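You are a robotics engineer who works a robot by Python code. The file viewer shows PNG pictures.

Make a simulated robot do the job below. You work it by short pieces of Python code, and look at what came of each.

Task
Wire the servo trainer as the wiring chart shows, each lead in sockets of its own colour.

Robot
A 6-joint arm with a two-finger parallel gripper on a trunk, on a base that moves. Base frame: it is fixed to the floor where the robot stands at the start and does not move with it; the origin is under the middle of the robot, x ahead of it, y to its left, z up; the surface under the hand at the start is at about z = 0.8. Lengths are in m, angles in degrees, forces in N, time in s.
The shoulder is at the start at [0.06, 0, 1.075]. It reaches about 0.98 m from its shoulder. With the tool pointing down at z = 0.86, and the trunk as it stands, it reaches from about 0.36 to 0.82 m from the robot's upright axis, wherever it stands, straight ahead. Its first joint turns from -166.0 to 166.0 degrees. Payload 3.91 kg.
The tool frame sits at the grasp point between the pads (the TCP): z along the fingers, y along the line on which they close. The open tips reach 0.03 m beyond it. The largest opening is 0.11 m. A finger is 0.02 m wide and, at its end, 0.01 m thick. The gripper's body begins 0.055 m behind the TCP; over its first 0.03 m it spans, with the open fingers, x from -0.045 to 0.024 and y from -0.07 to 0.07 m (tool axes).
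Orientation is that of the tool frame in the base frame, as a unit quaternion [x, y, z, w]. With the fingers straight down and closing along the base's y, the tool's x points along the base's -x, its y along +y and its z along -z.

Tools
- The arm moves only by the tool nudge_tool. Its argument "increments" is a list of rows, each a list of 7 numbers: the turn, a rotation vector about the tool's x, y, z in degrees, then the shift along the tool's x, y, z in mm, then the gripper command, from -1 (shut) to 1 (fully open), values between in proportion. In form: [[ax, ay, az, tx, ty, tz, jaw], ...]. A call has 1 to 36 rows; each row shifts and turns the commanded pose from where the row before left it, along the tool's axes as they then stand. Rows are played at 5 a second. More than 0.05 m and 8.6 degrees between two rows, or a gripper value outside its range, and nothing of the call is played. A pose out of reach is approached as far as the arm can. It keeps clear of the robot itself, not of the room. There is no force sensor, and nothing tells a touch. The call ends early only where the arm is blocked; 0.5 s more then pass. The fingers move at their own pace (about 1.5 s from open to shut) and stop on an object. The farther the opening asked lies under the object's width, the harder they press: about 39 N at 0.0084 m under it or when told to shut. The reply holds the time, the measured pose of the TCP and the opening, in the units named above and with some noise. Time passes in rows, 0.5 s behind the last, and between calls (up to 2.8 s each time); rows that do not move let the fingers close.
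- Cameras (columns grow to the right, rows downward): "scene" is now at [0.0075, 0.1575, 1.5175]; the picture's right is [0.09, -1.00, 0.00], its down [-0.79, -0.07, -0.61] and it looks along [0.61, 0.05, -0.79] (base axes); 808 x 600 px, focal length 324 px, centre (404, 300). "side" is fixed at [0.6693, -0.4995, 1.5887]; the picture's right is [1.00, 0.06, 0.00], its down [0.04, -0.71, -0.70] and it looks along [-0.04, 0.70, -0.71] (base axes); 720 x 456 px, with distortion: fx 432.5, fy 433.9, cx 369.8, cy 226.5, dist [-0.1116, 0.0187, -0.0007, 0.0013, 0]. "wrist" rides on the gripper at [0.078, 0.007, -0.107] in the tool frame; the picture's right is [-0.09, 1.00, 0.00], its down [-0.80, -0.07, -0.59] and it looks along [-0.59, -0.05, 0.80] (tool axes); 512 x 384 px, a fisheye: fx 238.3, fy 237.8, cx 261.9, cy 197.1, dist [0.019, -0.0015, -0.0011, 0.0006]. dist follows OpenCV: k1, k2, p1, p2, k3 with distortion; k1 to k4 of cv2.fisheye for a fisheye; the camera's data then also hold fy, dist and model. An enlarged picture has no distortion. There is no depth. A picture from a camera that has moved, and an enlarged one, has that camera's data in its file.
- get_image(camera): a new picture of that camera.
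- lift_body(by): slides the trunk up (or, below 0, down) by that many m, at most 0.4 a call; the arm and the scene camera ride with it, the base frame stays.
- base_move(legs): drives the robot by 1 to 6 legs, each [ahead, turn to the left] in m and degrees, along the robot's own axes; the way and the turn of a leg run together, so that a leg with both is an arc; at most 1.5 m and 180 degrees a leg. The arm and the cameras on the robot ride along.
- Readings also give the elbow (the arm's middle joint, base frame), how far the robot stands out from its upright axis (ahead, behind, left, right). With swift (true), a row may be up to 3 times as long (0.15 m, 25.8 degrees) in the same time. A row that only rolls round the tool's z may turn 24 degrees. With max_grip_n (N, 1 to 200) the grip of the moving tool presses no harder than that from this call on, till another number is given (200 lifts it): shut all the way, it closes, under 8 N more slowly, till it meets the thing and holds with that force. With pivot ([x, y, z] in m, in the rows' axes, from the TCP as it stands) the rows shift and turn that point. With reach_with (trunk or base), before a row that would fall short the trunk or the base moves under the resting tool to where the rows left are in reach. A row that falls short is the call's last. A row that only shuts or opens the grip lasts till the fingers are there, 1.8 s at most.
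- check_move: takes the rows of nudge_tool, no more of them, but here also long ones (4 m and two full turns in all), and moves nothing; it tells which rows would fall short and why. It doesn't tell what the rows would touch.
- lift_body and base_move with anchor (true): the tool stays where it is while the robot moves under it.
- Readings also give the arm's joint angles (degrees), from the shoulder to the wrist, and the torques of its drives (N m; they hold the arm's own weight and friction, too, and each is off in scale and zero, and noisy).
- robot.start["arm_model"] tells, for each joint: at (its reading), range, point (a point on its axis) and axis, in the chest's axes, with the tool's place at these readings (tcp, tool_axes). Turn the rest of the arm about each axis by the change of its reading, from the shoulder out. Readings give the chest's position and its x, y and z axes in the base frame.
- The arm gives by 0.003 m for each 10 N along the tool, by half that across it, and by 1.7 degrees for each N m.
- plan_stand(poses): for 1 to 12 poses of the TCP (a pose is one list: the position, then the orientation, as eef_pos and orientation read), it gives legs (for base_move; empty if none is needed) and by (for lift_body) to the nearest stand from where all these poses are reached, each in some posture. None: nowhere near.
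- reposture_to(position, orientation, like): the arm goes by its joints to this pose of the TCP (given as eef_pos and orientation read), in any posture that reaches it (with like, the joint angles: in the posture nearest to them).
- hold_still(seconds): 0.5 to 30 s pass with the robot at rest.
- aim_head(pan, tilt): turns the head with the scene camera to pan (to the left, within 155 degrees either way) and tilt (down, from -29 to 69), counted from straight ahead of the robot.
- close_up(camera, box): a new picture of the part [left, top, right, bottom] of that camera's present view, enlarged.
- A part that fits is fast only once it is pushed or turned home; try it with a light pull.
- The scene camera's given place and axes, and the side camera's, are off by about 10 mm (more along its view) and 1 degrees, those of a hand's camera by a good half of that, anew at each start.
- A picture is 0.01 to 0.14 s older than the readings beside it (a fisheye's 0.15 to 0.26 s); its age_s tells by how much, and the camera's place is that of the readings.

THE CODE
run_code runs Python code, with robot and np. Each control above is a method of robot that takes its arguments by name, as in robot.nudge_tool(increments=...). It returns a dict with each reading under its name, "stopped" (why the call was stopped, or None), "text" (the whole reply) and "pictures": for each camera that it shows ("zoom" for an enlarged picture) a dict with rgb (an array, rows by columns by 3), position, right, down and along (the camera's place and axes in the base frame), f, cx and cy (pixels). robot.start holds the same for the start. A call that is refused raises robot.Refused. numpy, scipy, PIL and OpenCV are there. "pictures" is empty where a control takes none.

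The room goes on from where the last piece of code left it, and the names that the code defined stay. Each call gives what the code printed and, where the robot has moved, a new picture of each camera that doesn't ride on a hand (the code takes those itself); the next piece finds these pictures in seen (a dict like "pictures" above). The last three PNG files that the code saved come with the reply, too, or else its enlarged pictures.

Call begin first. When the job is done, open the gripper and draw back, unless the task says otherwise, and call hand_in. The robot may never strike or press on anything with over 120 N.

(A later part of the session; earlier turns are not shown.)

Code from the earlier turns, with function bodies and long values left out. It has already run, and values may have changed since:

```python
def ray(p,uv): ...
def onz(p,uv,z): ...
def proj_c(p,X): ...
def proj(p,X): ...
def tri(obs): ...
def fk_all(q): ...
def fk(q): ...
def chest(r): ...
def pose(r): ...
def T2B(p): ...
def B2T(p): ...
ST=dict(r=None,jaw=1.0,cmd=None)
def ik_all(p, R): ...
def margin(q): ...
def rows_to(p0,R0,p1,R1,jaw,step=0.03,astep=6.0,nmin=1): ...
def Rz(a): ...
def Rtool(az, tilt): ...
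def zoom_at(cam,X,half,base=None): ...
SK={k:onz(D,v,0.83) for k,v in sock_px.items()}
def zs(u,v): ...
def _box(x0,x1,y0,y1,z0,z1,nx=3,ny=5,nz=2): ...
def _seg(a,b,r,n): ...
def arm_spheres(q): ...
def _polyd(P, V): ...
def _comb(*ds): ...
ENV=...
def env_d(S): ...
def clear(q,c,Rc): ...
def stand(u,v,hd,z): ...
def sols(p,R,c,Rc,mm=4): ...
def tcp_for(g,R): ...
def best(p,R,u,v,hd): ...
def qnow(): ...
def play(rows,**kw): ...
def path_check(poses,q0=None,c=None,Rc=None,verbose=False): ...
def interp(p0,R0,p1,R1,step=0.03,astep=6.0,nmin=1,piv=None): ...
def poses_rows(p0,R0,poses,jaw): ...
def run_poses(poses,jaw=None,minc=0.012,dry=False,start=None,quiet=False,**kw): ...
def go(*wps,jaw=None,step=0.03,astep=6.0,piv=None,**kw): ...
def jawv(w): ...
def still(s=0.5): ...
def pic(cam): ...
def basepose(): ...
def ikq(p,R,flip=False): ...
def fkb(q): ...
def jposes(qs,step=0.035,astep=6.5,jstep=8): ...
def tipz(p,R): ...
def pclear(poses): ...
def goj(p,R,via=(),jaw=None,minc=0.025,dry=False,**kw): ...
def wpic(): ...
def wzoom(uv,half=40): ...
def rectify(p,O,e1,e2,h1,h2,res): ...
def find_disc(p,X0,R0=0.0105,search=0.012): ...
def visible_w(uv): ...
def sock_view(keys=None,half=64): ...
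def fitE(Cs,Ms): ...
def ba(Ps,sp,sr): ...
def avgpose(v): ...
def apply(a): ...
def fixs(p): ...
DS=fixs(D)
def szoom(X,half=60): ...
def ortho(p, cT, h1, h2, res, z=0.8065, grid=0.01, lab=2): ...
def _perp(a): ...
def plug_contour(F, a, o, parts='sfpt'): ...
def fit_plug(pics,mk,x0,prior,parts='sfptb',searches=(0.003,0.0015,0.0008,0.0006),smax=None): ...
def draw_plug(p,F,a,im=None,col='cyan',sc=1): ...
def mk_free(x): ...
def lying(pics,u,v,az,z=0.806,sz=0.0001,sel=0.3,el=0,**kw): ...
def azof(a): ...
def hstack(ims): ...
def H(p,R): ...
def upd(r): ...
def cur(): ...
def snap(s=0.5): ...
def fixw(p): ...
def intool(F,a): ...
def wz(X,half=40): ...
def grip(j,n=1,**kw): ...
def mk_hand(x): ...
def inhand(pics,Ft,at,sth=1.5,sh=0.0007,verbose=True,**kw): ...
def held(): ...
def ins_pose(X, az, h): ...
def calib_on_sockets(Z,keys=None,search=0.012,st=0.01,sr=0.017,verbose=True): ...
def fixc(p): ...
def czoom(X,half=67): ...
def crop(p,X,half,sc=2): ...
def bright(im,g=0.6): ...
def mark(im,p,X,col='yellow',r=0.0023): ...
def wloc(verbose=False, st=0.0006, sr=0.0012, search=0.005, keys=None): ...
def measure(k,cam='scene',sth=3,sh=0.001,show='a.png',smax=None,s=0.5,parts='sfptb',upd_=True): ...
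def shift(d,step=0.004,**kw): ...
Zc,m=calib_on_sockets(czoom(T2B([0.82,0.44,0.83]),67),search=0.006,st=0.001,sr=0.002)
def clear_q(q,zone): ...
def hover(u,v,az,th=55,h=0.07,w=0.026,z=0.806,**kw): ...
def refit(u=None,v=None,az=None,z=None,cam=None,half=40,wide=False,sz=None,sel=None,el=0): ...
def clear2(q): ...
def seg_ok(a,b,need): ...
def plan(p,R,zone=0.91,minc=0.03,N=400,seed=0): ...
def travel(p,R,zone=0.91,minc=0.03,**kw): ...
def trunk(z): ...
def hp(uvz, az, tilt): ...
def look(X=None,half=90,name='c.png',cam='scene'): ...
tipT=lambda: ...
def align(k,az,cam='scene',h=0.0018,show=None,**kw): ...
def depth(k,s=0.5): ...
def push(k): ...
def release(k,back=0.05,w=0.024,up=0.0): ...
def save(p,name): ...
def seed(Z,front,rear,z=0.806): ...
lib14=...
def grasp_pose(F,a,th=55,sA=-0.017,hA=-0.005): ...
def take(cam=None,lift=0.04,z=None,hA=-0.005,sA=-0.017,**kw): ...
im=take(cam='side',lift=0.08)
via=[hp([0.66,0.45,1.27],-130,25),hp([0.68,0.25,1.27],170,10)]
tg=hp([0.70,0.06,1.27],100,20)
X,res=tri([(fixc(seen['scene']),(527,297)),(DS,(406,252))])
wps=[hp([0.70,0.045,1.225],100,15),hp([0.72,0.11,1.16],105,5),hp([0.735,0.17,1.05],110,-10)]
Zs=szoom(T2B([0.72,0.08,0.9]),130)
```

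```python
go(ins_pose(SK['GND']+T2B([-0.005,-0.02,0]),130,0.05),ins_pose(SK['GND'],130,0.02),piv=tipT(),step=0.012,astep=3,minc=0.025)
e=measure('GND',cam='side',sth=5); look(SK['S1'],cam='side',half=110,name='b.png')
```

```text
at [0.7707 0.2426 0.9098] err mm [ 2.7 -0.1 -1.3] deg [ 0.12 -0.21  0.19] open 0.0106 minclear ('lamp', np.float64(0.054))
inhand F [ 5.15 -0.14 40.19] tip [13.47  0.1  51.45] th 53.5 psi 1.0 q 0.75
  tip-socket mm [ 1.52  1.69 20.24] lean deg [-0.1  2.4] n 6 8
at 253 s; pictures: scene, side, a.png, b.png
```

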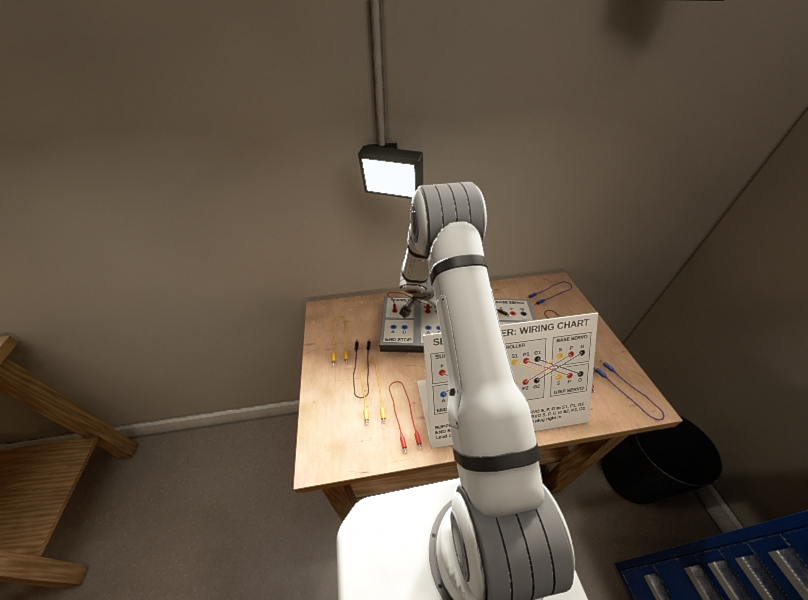

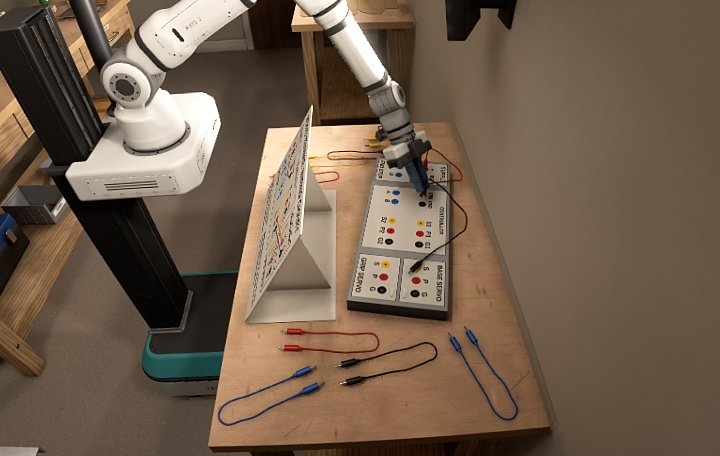

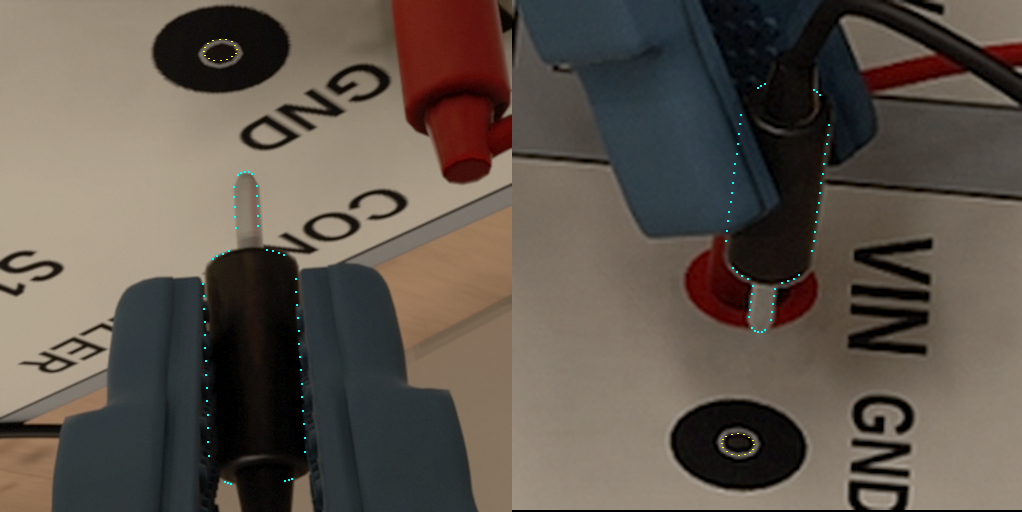

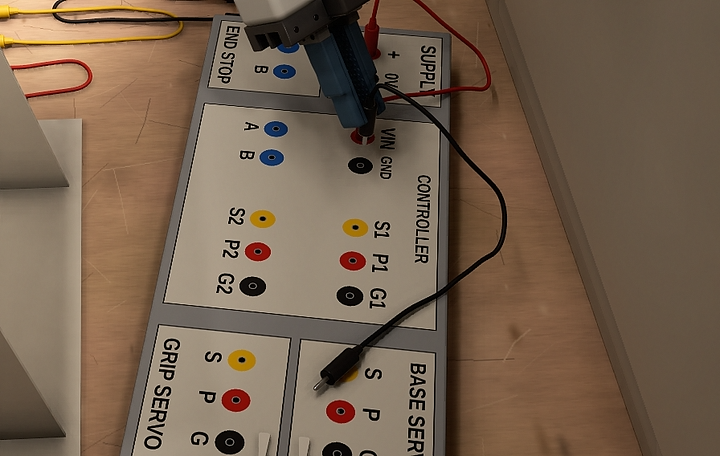

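```python
align('GND',130,cam='side'); im=push('GND')
if ST['seated']: im=hstack([im,release('GND',w=0.018)])
save(ST['im0'],'a.png'); save(im,'b.png'); Zs=look(SK['G1'],cam='side',half=90)
```

```text
inhand F [ 5.13 -0.09 40.6 ] tip [13.69  0.13 51.67] th 52.3 psi 0.9 q 0.71
  tip-socket mm [-0.25  0.4   3.61] lean deg [-0.6  1.5] n 4 8
inhand F [ 5.24  0.05 40.34] tip [13.67 -0.03 51.51] th 52.9 psi -0.3 q 0.76
  tip-socket mm [-0.15  0.29  1.98] lean deg [-1.1  0.3] n 4 8
  tip mm [-0.2   0.02 -4.11] n 4 rear slip 0.0 tq -31.2 open 0.0106
  tip mm [ -0.17  -0.02 -14.08] n 3 rear slip -0.0 tq -22.91 open 0.0106
  tip mm [ -0.07  -0.04 -14.1 ] n 3 rear slip 0.0 tq -20.65 open 0.0106
  tip mm [ -0.28   0.18 -13.83] n 2 rear slip 0.0 tq -35.15 open 0.0106
depths mm [ 4.1 14.1 14.1 13.8]
at 266 s; pictures: scene, side, a.png, b.png, c.png
```

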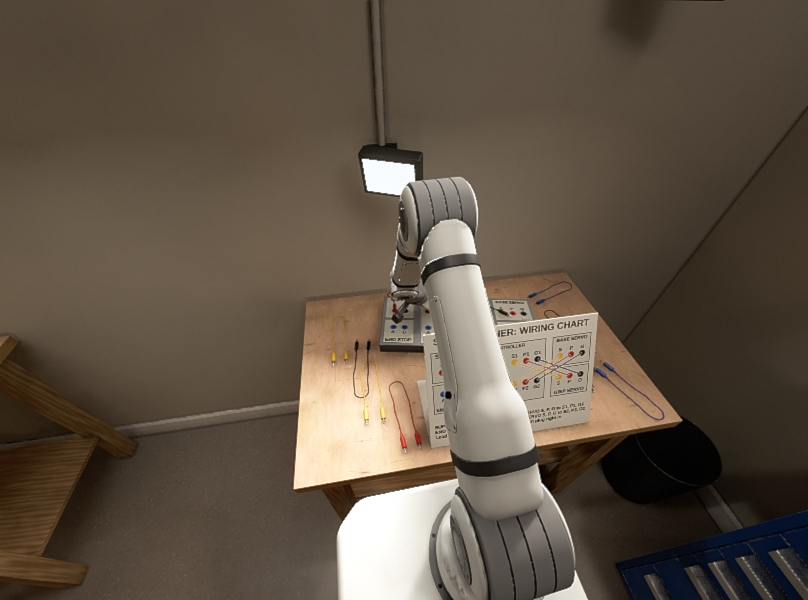

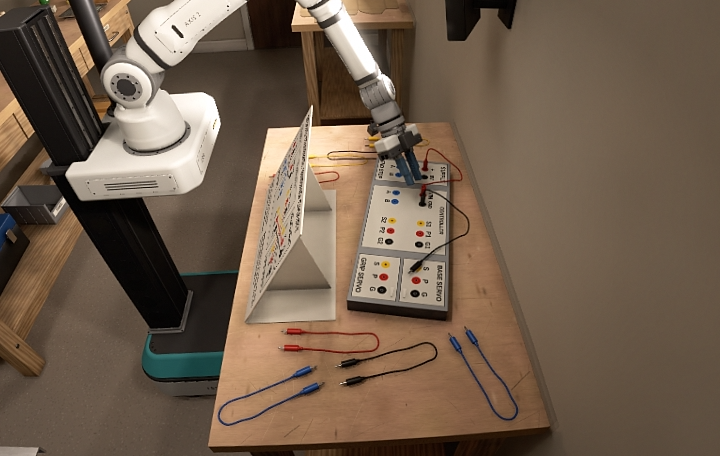

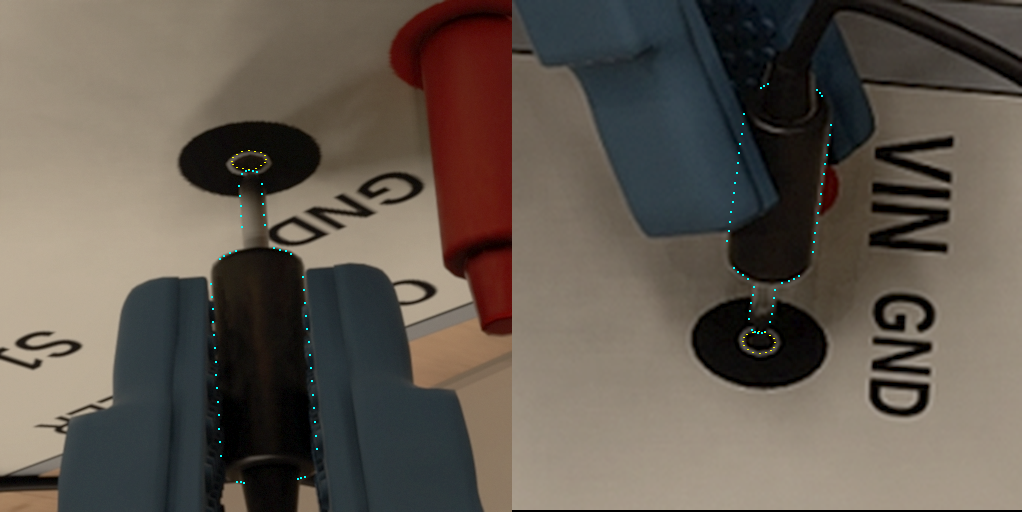

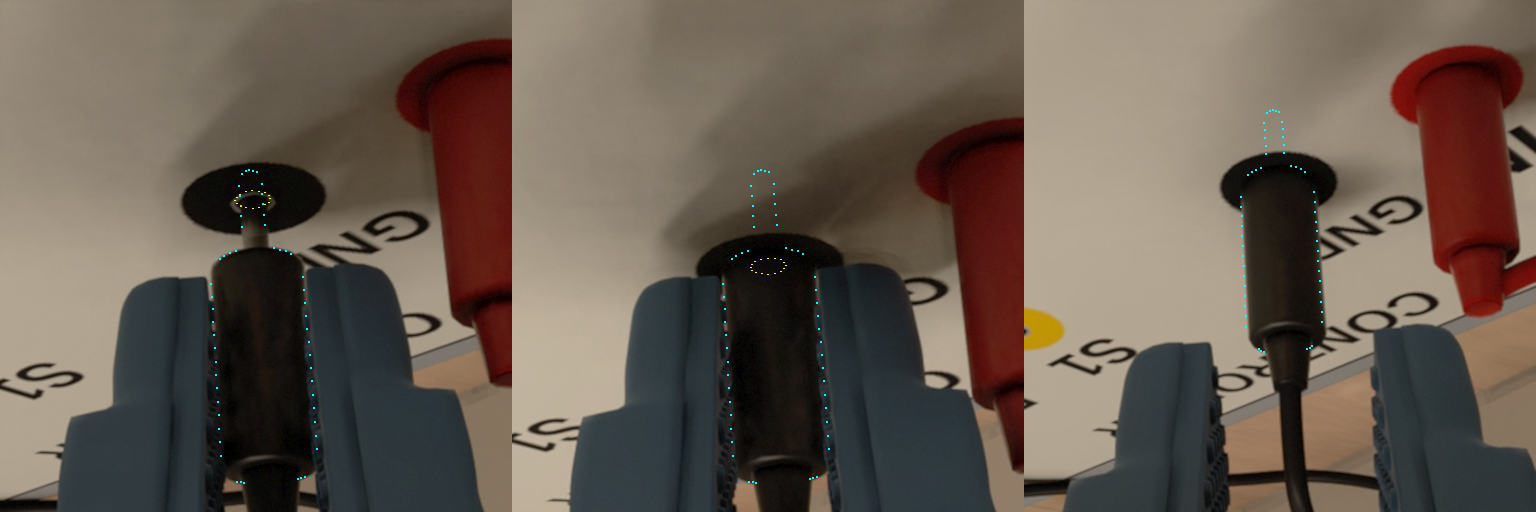

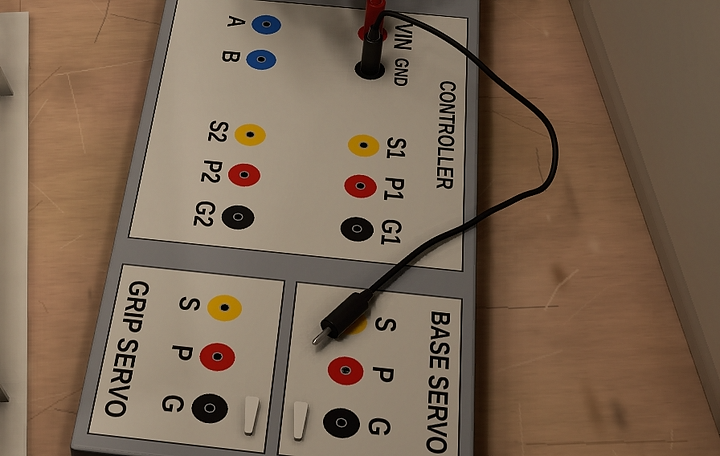

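```python
F,a=lying([Zs],*seed(Zs,(330,328),(362,298),0.846),z=0.846)
def options(F,a,dazs=(0,10,20,30,-10,-20),ths=(55,48),h=0.07):
    c,Rc=chest(ST['r']); d0=ST['daz']
    for th in ths:
        for d in dazs:
            ST['daz']=d; p,R=grasp_pose(F,a,th); q=ikq(p,R); q2=ikq(p+[0,0,h],R)
            if q is None or q2 is None: print(th,d,'none'); continue
            print(th,d,q.round(),'mm %.0f'%min(margin(q),margin(q2)),{k:int(v*1000) for k,v in clear(q,c,Rc).items()})
    ST['daz']=d0
options(F,a,dazs=(0,10,20,30))
```

```text
plug [0.7259 0.0119 0.846 ] az -137.3 el 0.1 q 0.86
55 0 none
55 10 [ 13.  88.   0.  33. -48.  90. -51.] mm 25 {'chart': 9, 'wall': 48, 'lamp': 131, 'panel': 22, 'table': 62}
55 20 [ 12.  81.   0.  50. -54.  78. -48.] mm 36 {'chart': 52, 'wall': 72, 'lamp': 121, 'panel': 22, 'table': 62}
55 30 [ 12.  76.   0.  62. -61.  69. -46.] mm 42 {'chart': 75, 'wall': 100, 'lamp': 124, 'panel': 22, 'table': 62}
48 0 [ 16.  94.   0.  18. -39.  97. -52.] mm 16 {'chart': -27, 'wall': 42, 'lamp': 151, 'panel': 33, 'table': 73}
48 10 [ 15.  83.   0.  41. -43.  82. -50.] mm 31 {'chart': 44, 'wall': 60, 'lamp': 127, 'panel': 33, 'table': 73}
48 20 [ 14.  77.   0.  54. -49.  72. -50.] mm 41 {'chart': 71, 'wall': 82, 'lamp': 121, 'panel': 33, 'table': 73}
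48 30 [ 13.  73.   0.  64. -56.  63. -49.] mm 45 {'chart': 89, 'wall': 107, 'lamp': 123, 'panel': 33, 'table': 73}
at 266 s; pictures: none, as the robot has not moved
```

```python
shift([0,0,0.04],step=0.02)
ST['daz']=20
im=hover(*B2T(F)[:2],azof(a),th=52,w=0.028,z=0.846,zone=0.92); im2=refit(cam='side',z=0.846)
save(im,'a.png'); save(im2,'b.png'); print(qnow())
```

```text
end clearances [ 0.098  0.151  0.096  0.063  0.103 -0.017] [ 0.114  0.078  0.086  0.068  0.108 -0.012]
at [0.7451 0.038  0.9384] err mm [-1.3 -1.   1.1] deg [-0.35 -0.07 -0.1 ] open 0.0283 minclear ('lamp', np.float64(0.058))
plug [0.7261 0.0117 0.8458] az -135.8 el 1.1 q 0.68
[ 13.1  71.    0.   57.6 -51.4  77.1 -50.7]
at 273 s; pictures: scene, side, a.png, b.png
```

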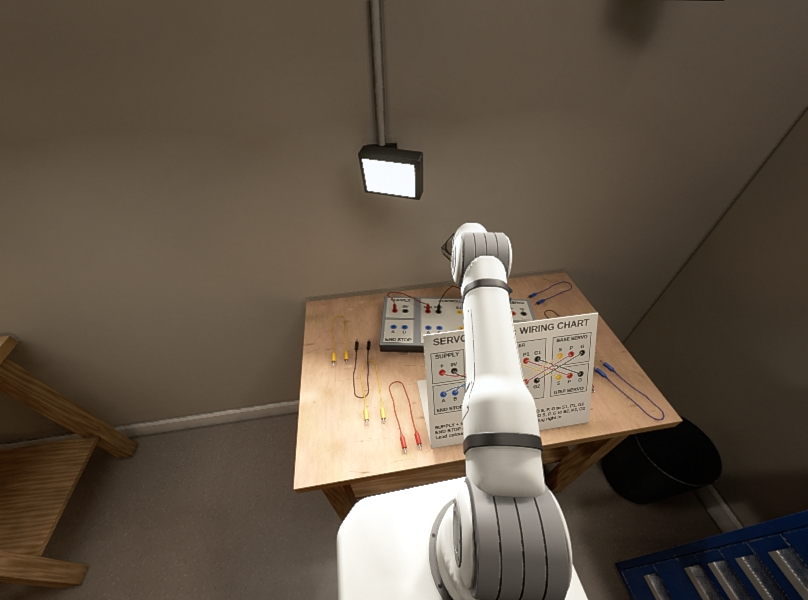

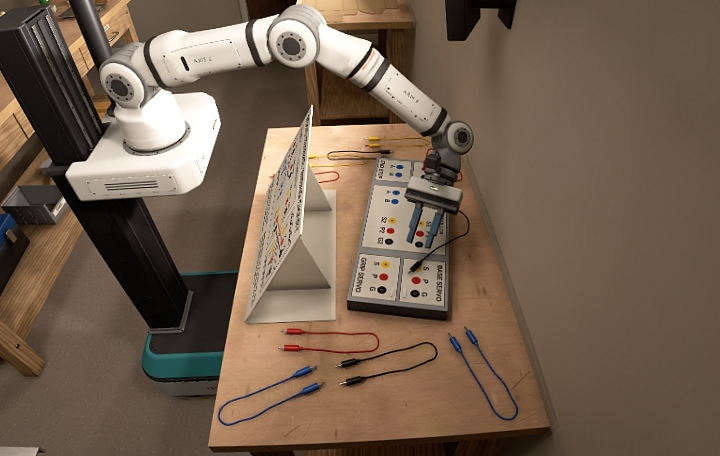

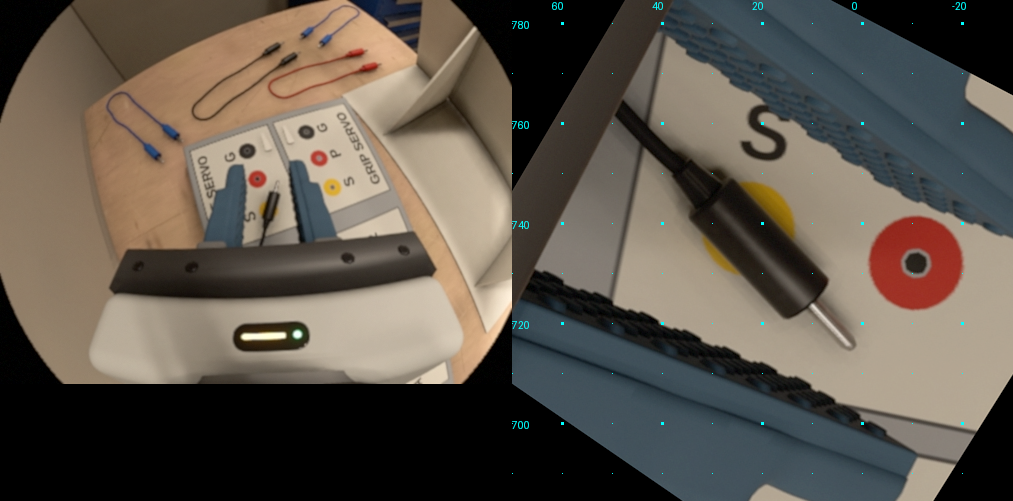

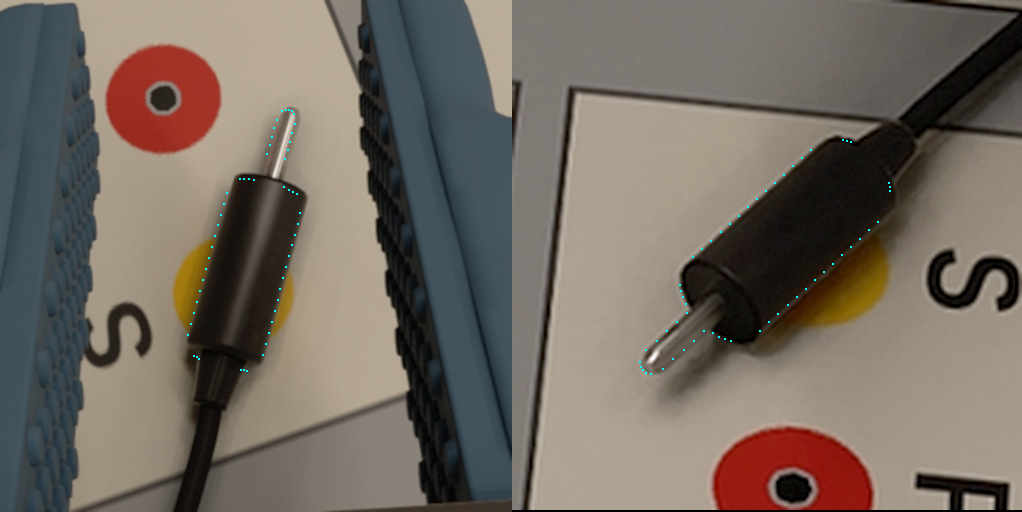

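```python
exec(lib14.replace("ST['daz']=0\ndef","def").replace("snap(); i0=refit","snap(); wloc(); i0=refit"))
im=take(z=0.846,lift=0.05); save(im,'a.png')
wps=[hp([0.76,0.05,0.91],-115,40),ins_pose(T2B([0.77,0.10,0.84]),-115,0.07),ins_pose(T2B([0.835,0.22,0.84]),-120,0.09),ins_pose(T2B([0.84,0.33,0.84]),-125,0.09),ins_pose(SK['0V'],-125,0.07)]
go(*wps,piv=tipT(),dry=True)
go(*wps,piv=tipT(),step=0.015,astep=4,minc=0.02)
W=snap(); save(hstack([W,czoom(SK['0V'],67)]),'b.png'); look(SK['VIN'],cam='side',half=90);
```

```text
plug [0.7261 0.0118 0.846 ] az -136.3 el -0.4 q 0.89
opening 0.011
inhand F [ 3.92 -0.   41.44] tip [12.27  0.06 52.67] th 53.4 psi 0.3 q 0.68
{'ok': True, 'mm': np.float64(42.3), 'jump': np.float64(7.3), 'cl': {'chart': np.float64(0.12), 'wall': np.float64(0.07), 'lamp': np.float64(0.041), 'panel': np.float64(0.097), 'table': np.float64(0.137)}, 'q': array([  11.8,   51.8,    0. ,   89.5,   60.3,   38.8, -114.8])}
at [0.7911 0.3182 0.9587] err mm [ 0.1  0.3 -0.8] deg [-0.17  0.45 -0.16] open 0.0109 minclear ('lamp', np.float64(0.041))
at 289 s; pictures: scene, side, a.png, b.png, c.png
```

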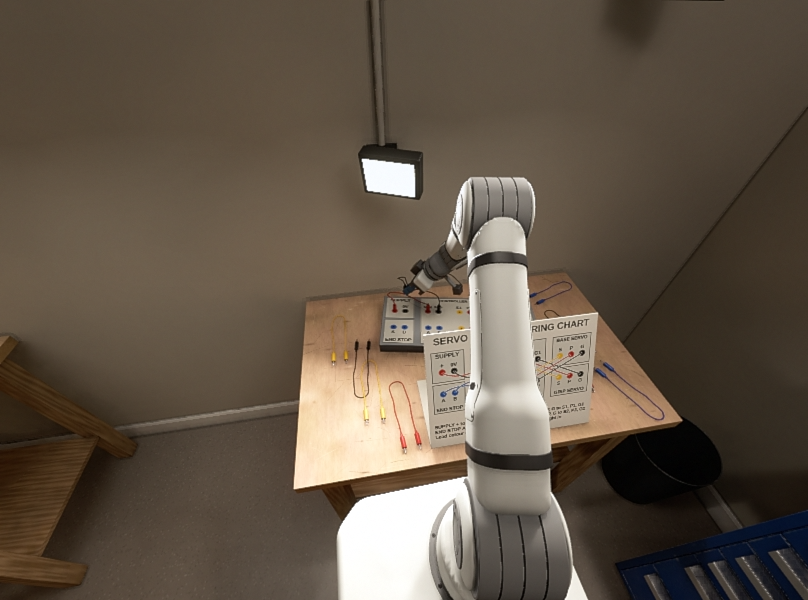

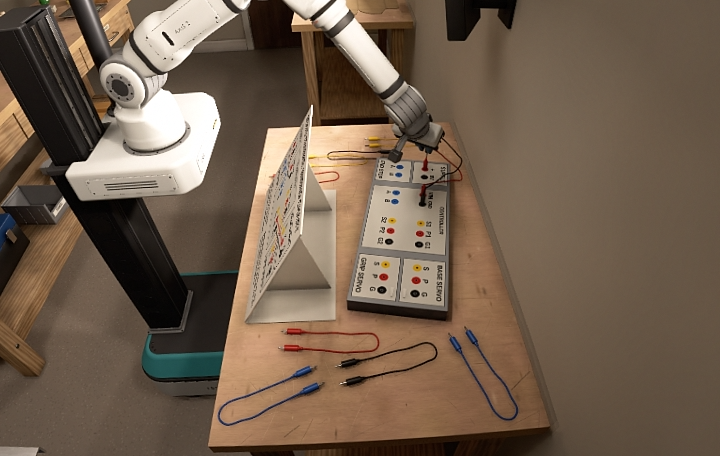

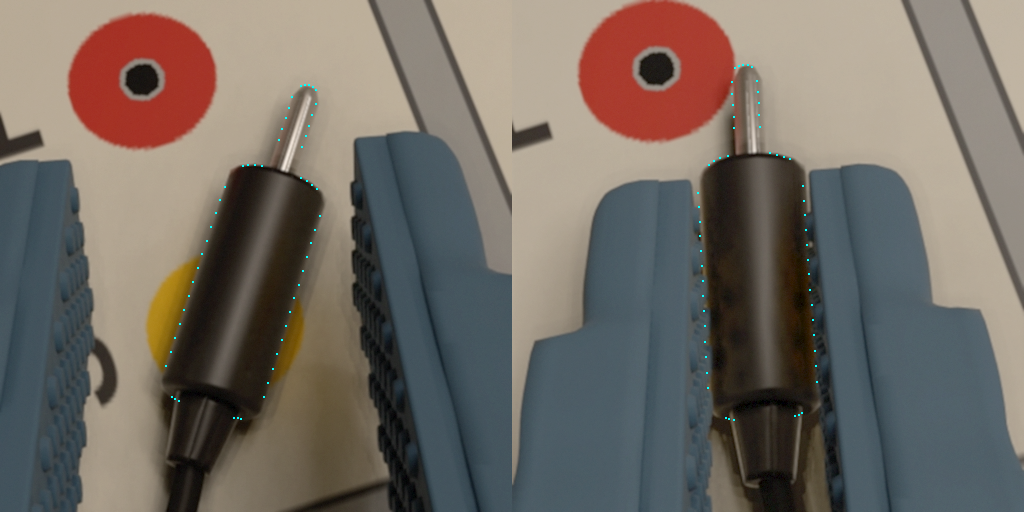

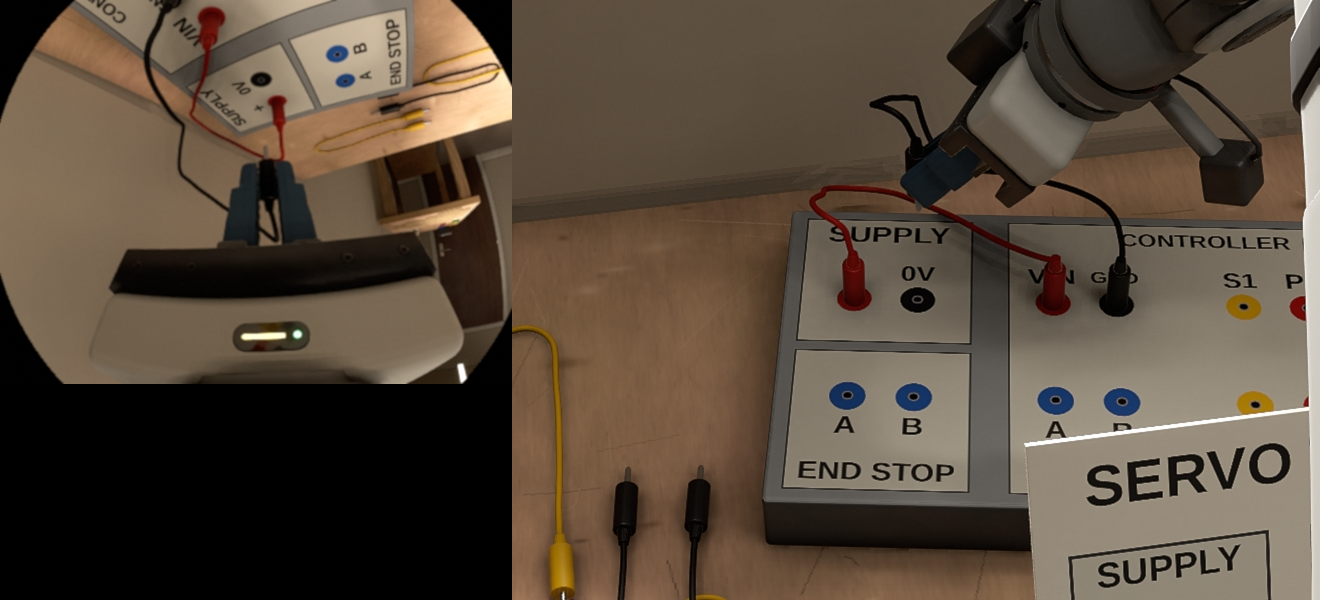

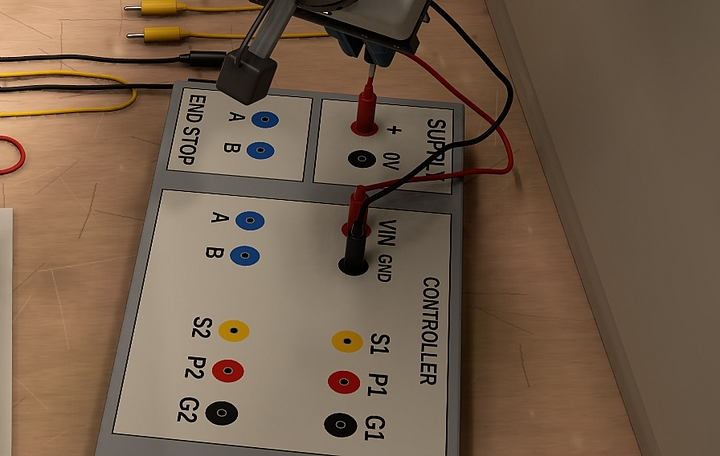

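```python
def insert(k,az,cam,w=0.02,**kw):
    go(ins_pose(SK[k],az,0.015),piv=tipT(),step=0.012,astep=3,quiet=True)
    measure(k,cam=cam,sth=5,show=None)
    align(k,az,cam=cam); save(ST['im0'],'a.png'); im=push(k)
    if ST['seated']: im=hstack([im,release(k,w=w,**kw)])
    else: print('NOT SEATED')
    save(im,'b.png')
insert('0V',-125,'scene')
```

```text
inhand F [ 3.75  0.22 41.49] tip [12.02  0.21 52.79] th 53.8 psi -0.0 q 0.80
  tip-socket mm [ 0.66  1.77 14.41] lean deg [0.2 0.5] n 5 10
inhand F [ 3.93  0.37 41.23] tip [12.28  0.38 52.46] th 53.4 psi 0.0 q 0.78
  tip-socket mm [-0.79  0.03  4.56] lean deg [-0.2 -0.3] n 5 10
inhand F [ 3.75  0.41 41.44] tip [12.04  0.55 52.72] th 53.7 psi 0.6 q 0.73
  tip-socket mm [-0.39  0.41  1.89] lean deg [-0.5  0.2] n 5 9
  tip mm [ 0.24  0.65 -6.22] n 5 rear slip -0.1 tq -32.32 open 0.0109
  tip mm [  0.19   0.66 -14.11] n 4 rear slip -0.1 tq -21.27 open 0.0109
  tip mm [  0.19   0.62 -14.12] n 4 rear slip -0.1 tq -18.94 open 0.0109
  tip mm [ -0.12   0.32 -14.15] n 4 rear slip -0.2 tq -35.0 open 0.0109
depths mm [ 6.1 14.  14.  14. ]
at 303 s; pictures: scene, side, a.png, b.png
```

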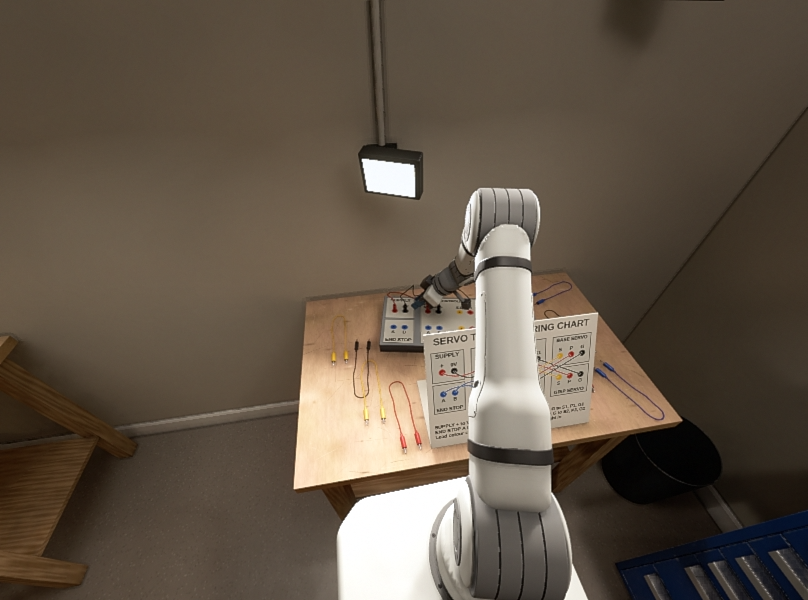

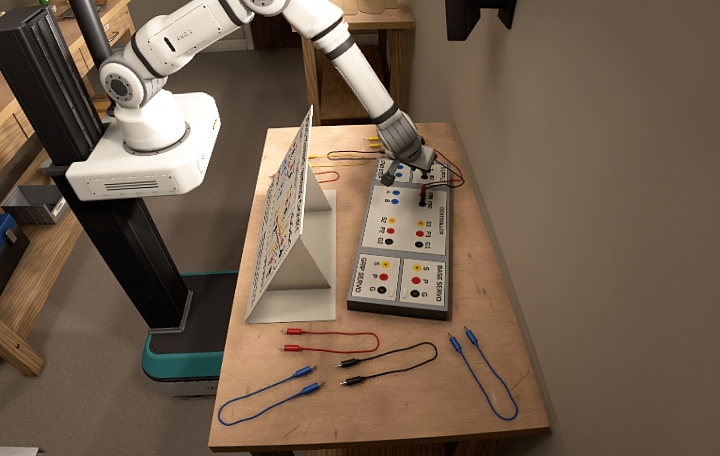

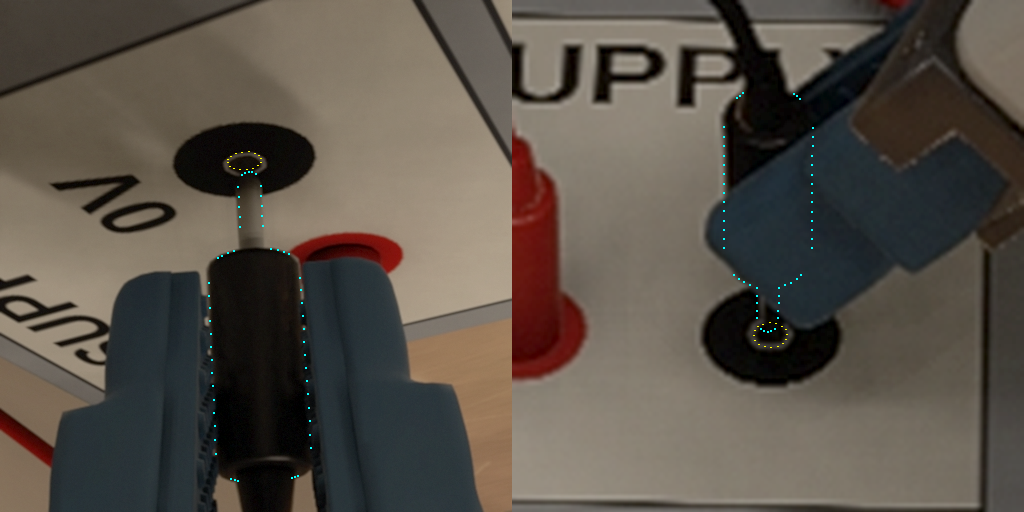

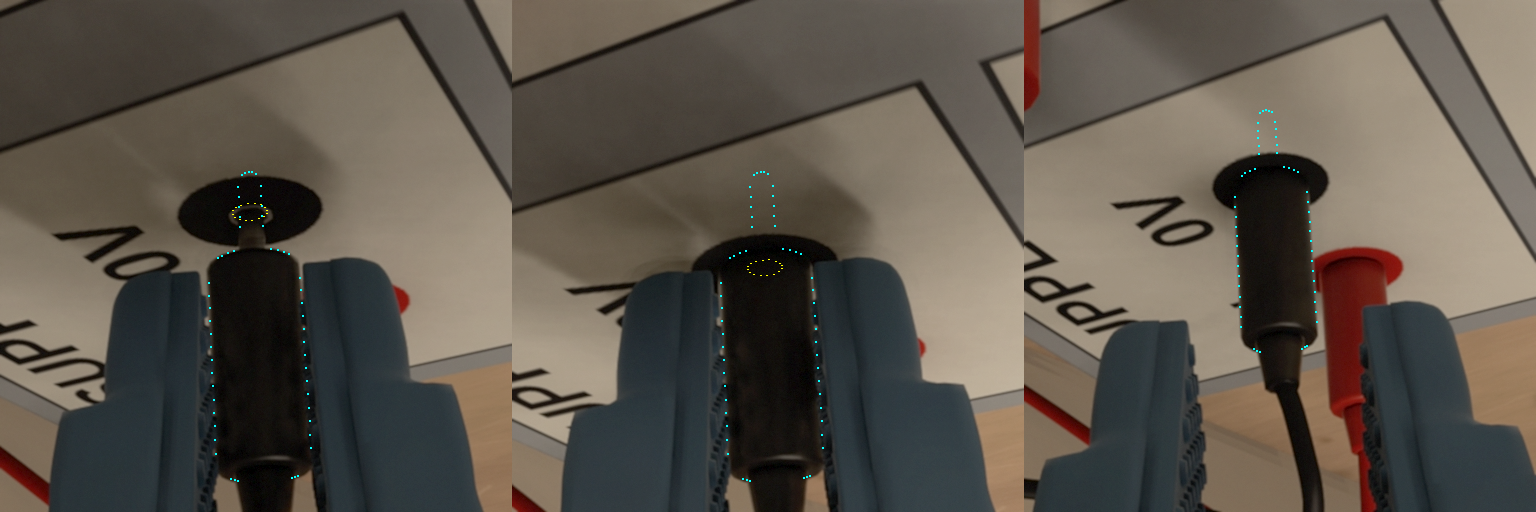

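```python
p,R=cur(); go((p-R[:,2]*0.02+T2B([-0.03,0,0.02]),R),step=0.015,quiet=True)
Zs=szoom(T2B([0.62,-0.17,0.806]),130); save(Zs,'a.png')
save(czoom(SK['VIN'],67),'b.png')
```

```text
at 304 s; pictures: scene, side, a.png, b.png
```

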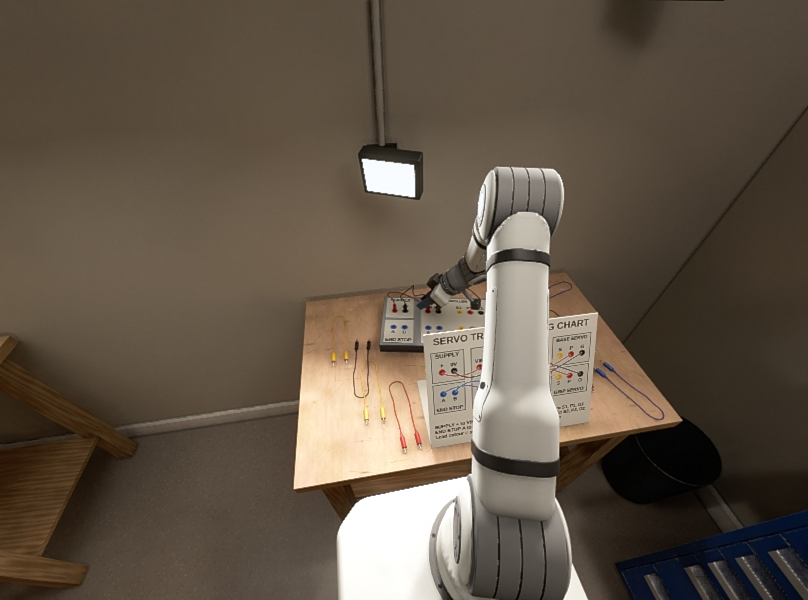

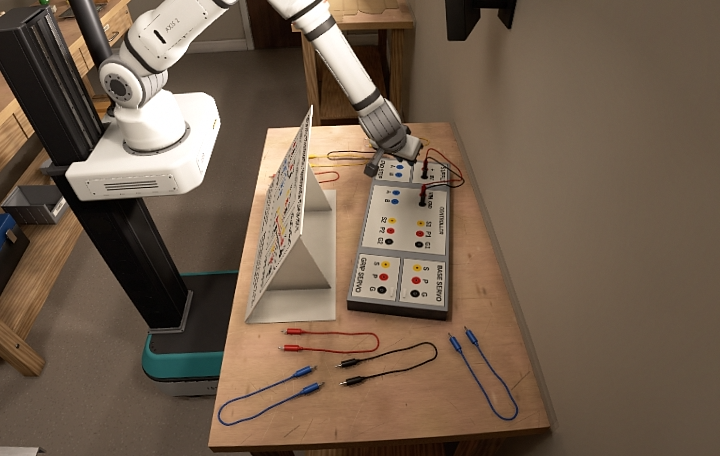

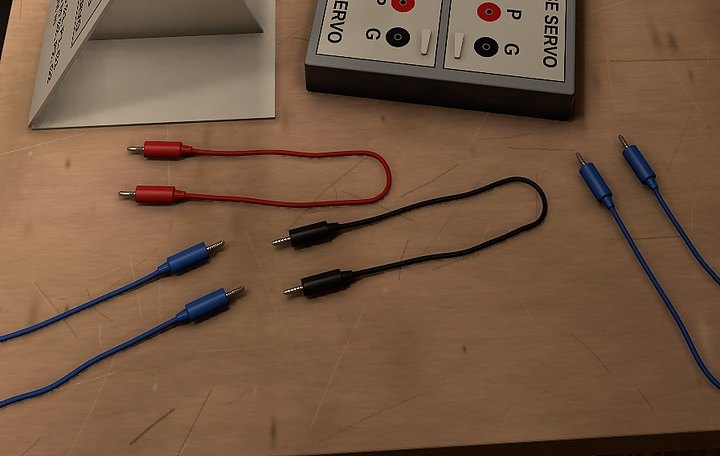

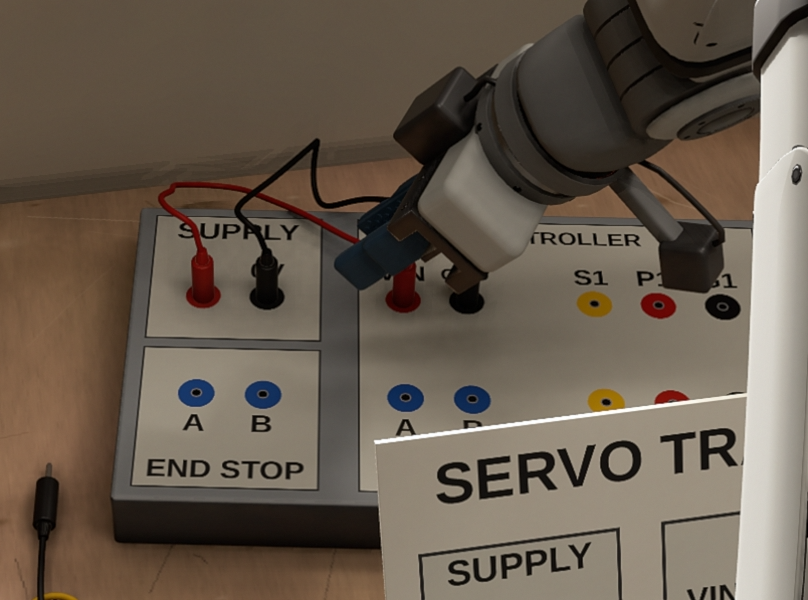

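```python
RP={}
for n,f_,r_ in [('bluN1',(206,251),(168,265)),('bluN2',(225,296),(187,313)),('redR1',(145,149),(183,150)),('redR2',(136,194),(175,195)),('blkR1',(291,239),(329,230)),('blkR2',(303,287),(342,278)),('bluF1',(586,167),(604,195)),('bluF2',(629,150),(649,177))]:
    print(n,end=' '); RP[n]=lying([Zs],*seed(Zs,f_,r_))
print('chart base',B2T(onz(Zs,[(29,128),(275,118)],0.803)))
F,a=RP['bluN2']; options(F,a,dazs=(0,),ths=(55,))
im=hover(*B2T(F)[:2],azof(a),zone=0.93); im2=refit(cam='side')
save(im,'a.png'); save(im2,'b.png'); print(qnow())
```

```text
bluN1 plug [ 0.5072 -0.185   0.806 ] az 23.9 el -0.1 q 0.84
bluN2 plug [ 0.5219 -0.2201  0.806 ] az 23.2 el -0.0 q 0.89
redR1 plug [ 0.4572 -0.0996  0.806 ] az 173.2 el -0.0 q 0.67
redR2 plug [ 0.4538 -0.1373  0.806 ] az 174.1 el 0.0 q 0.67
blkR1 plug [ 0.5676 -0.1811  0.806 ] az -167.5 el 0.0 q 0.91
blkR2 plug [ 0.5756 -0.2181  0.806 ] az -167.3 el 0.0 q 0.91
bluF1 plug [ 0.791  -0.1378  0.806 ] az 109.2 el -0.0 q 0.68
bluF2 plug [ 0.8267 -0.1251  0.806 ] az 109.4 el -0.0 q 0.68
chart base [[ 0.3656 -0.0743  0.803 ]
 [ 0.5572 -0.0778  0.803 ]]
55 0 [73. 79.  0. 62. 63. 67. 43.] mm 39 {'chart': 108, 'wall': 461, 'lamp': 564, 'panel': 196, 'table': 22}
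end clearances [ 0.088  0.163  0.133  0.059  0.099 -0.031] [0.11  0.412 0.564 0.163 0.07  0.159]
at [ 0.4897 -0.2335  0.8986] err mm [0.7 0.7 2.2] deg [-0.1  -0.27 -0.14] open 0.0259 minclear ('chart', np.float64(0.042))
plug [ 0.5221 -0.2198  0.8059] az 22.0 el 1.9 q 0.74
[73.  70.7  0.  67.8 61.7 67.7 45.2]
at 312 s; pictures: scene, side, a.png, b.png
```

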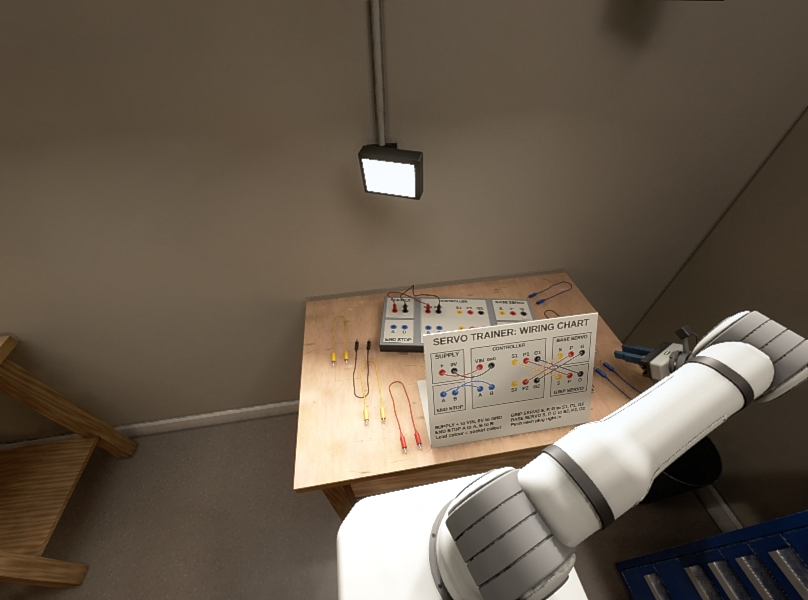

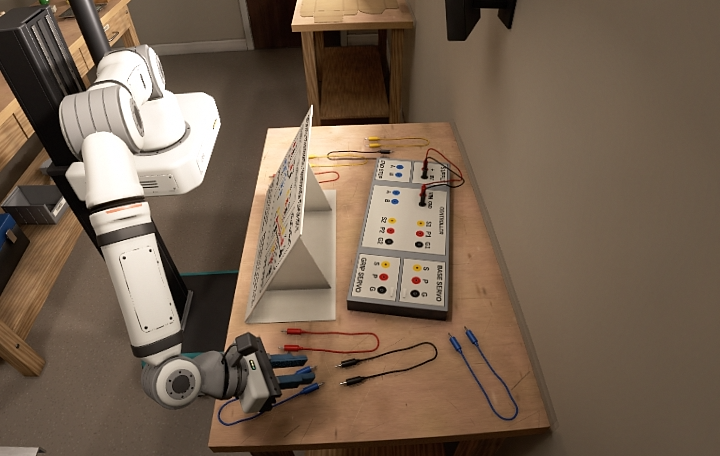

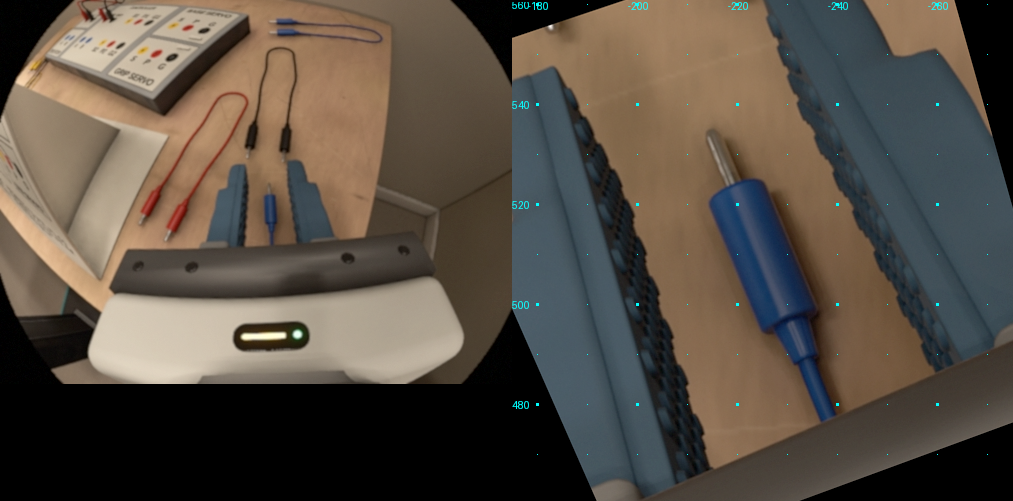

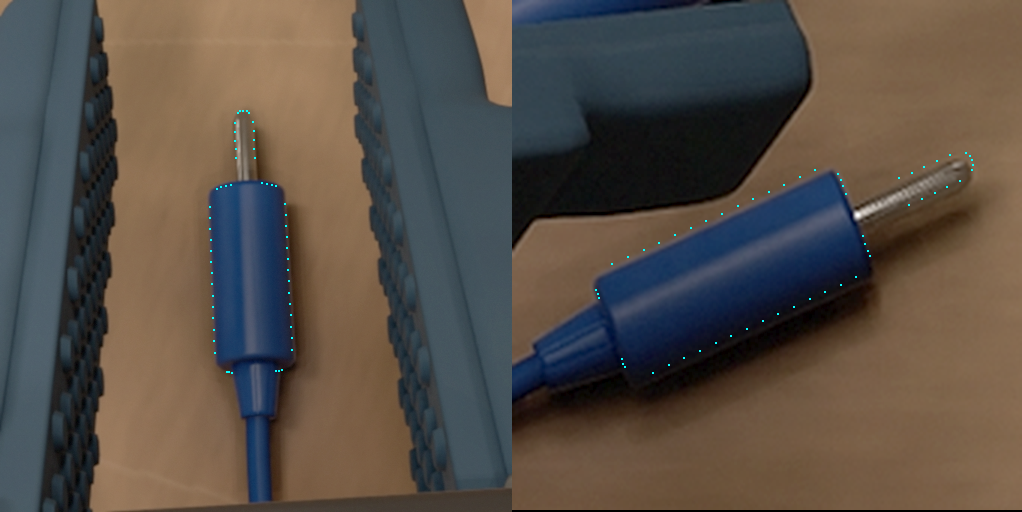

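```python
ENV['cv']=(-0.082,0.355)
im=take(lift=0.08); save(im,'a.png')
wps=[hp([0.53,-0.21,1.05],35,55),hp([0.55,-0.20,1.27],50,55)]
go(*wps,piv=ST['Ft'],step=0.02,minc=0.025); still(1)
via=[hp([0.67,-0.14,1.27],75,45)]
tg=hp([0.71,0.07,1.26],100,20)
goj(*tg,via=via,dry=True)
goj(*tg,via=via,step=0.015,astep=4); still(4)
Zs=szoom(T2B([0.70,0.03,0.92]),110); Zc=czoom(T2B([0.70,0.03,0.95]),80); save(Zs,'b.png'); save(Zc,'c.png')
```

```text
plug [ 0.5222 -0.2208  0.806 ] az 22.1 el -0.3 q 0.88
opening 0.0107
inhand F [ 3.75  0.14 41.52] tip [11.68  0.35 53.06] th 55.5 psi 0.9 q 0.65
Traceback (most recent call last):
  File "code57", line 5, in <module>
    go(*wps,piv=ST['Ft'],step=0.02,minc=0.025); still(1)
    ~~^^^^^^^^^^^^^^^^^^^^^^^^^^^^^^^^^^^^^^^^
RuntimeError: path {'ok': False, 'why': 'reach', 'p': array([ 0.5266, -0.2276,  1.2907])}
at 318 s; pictures: scene, side, a.png
```

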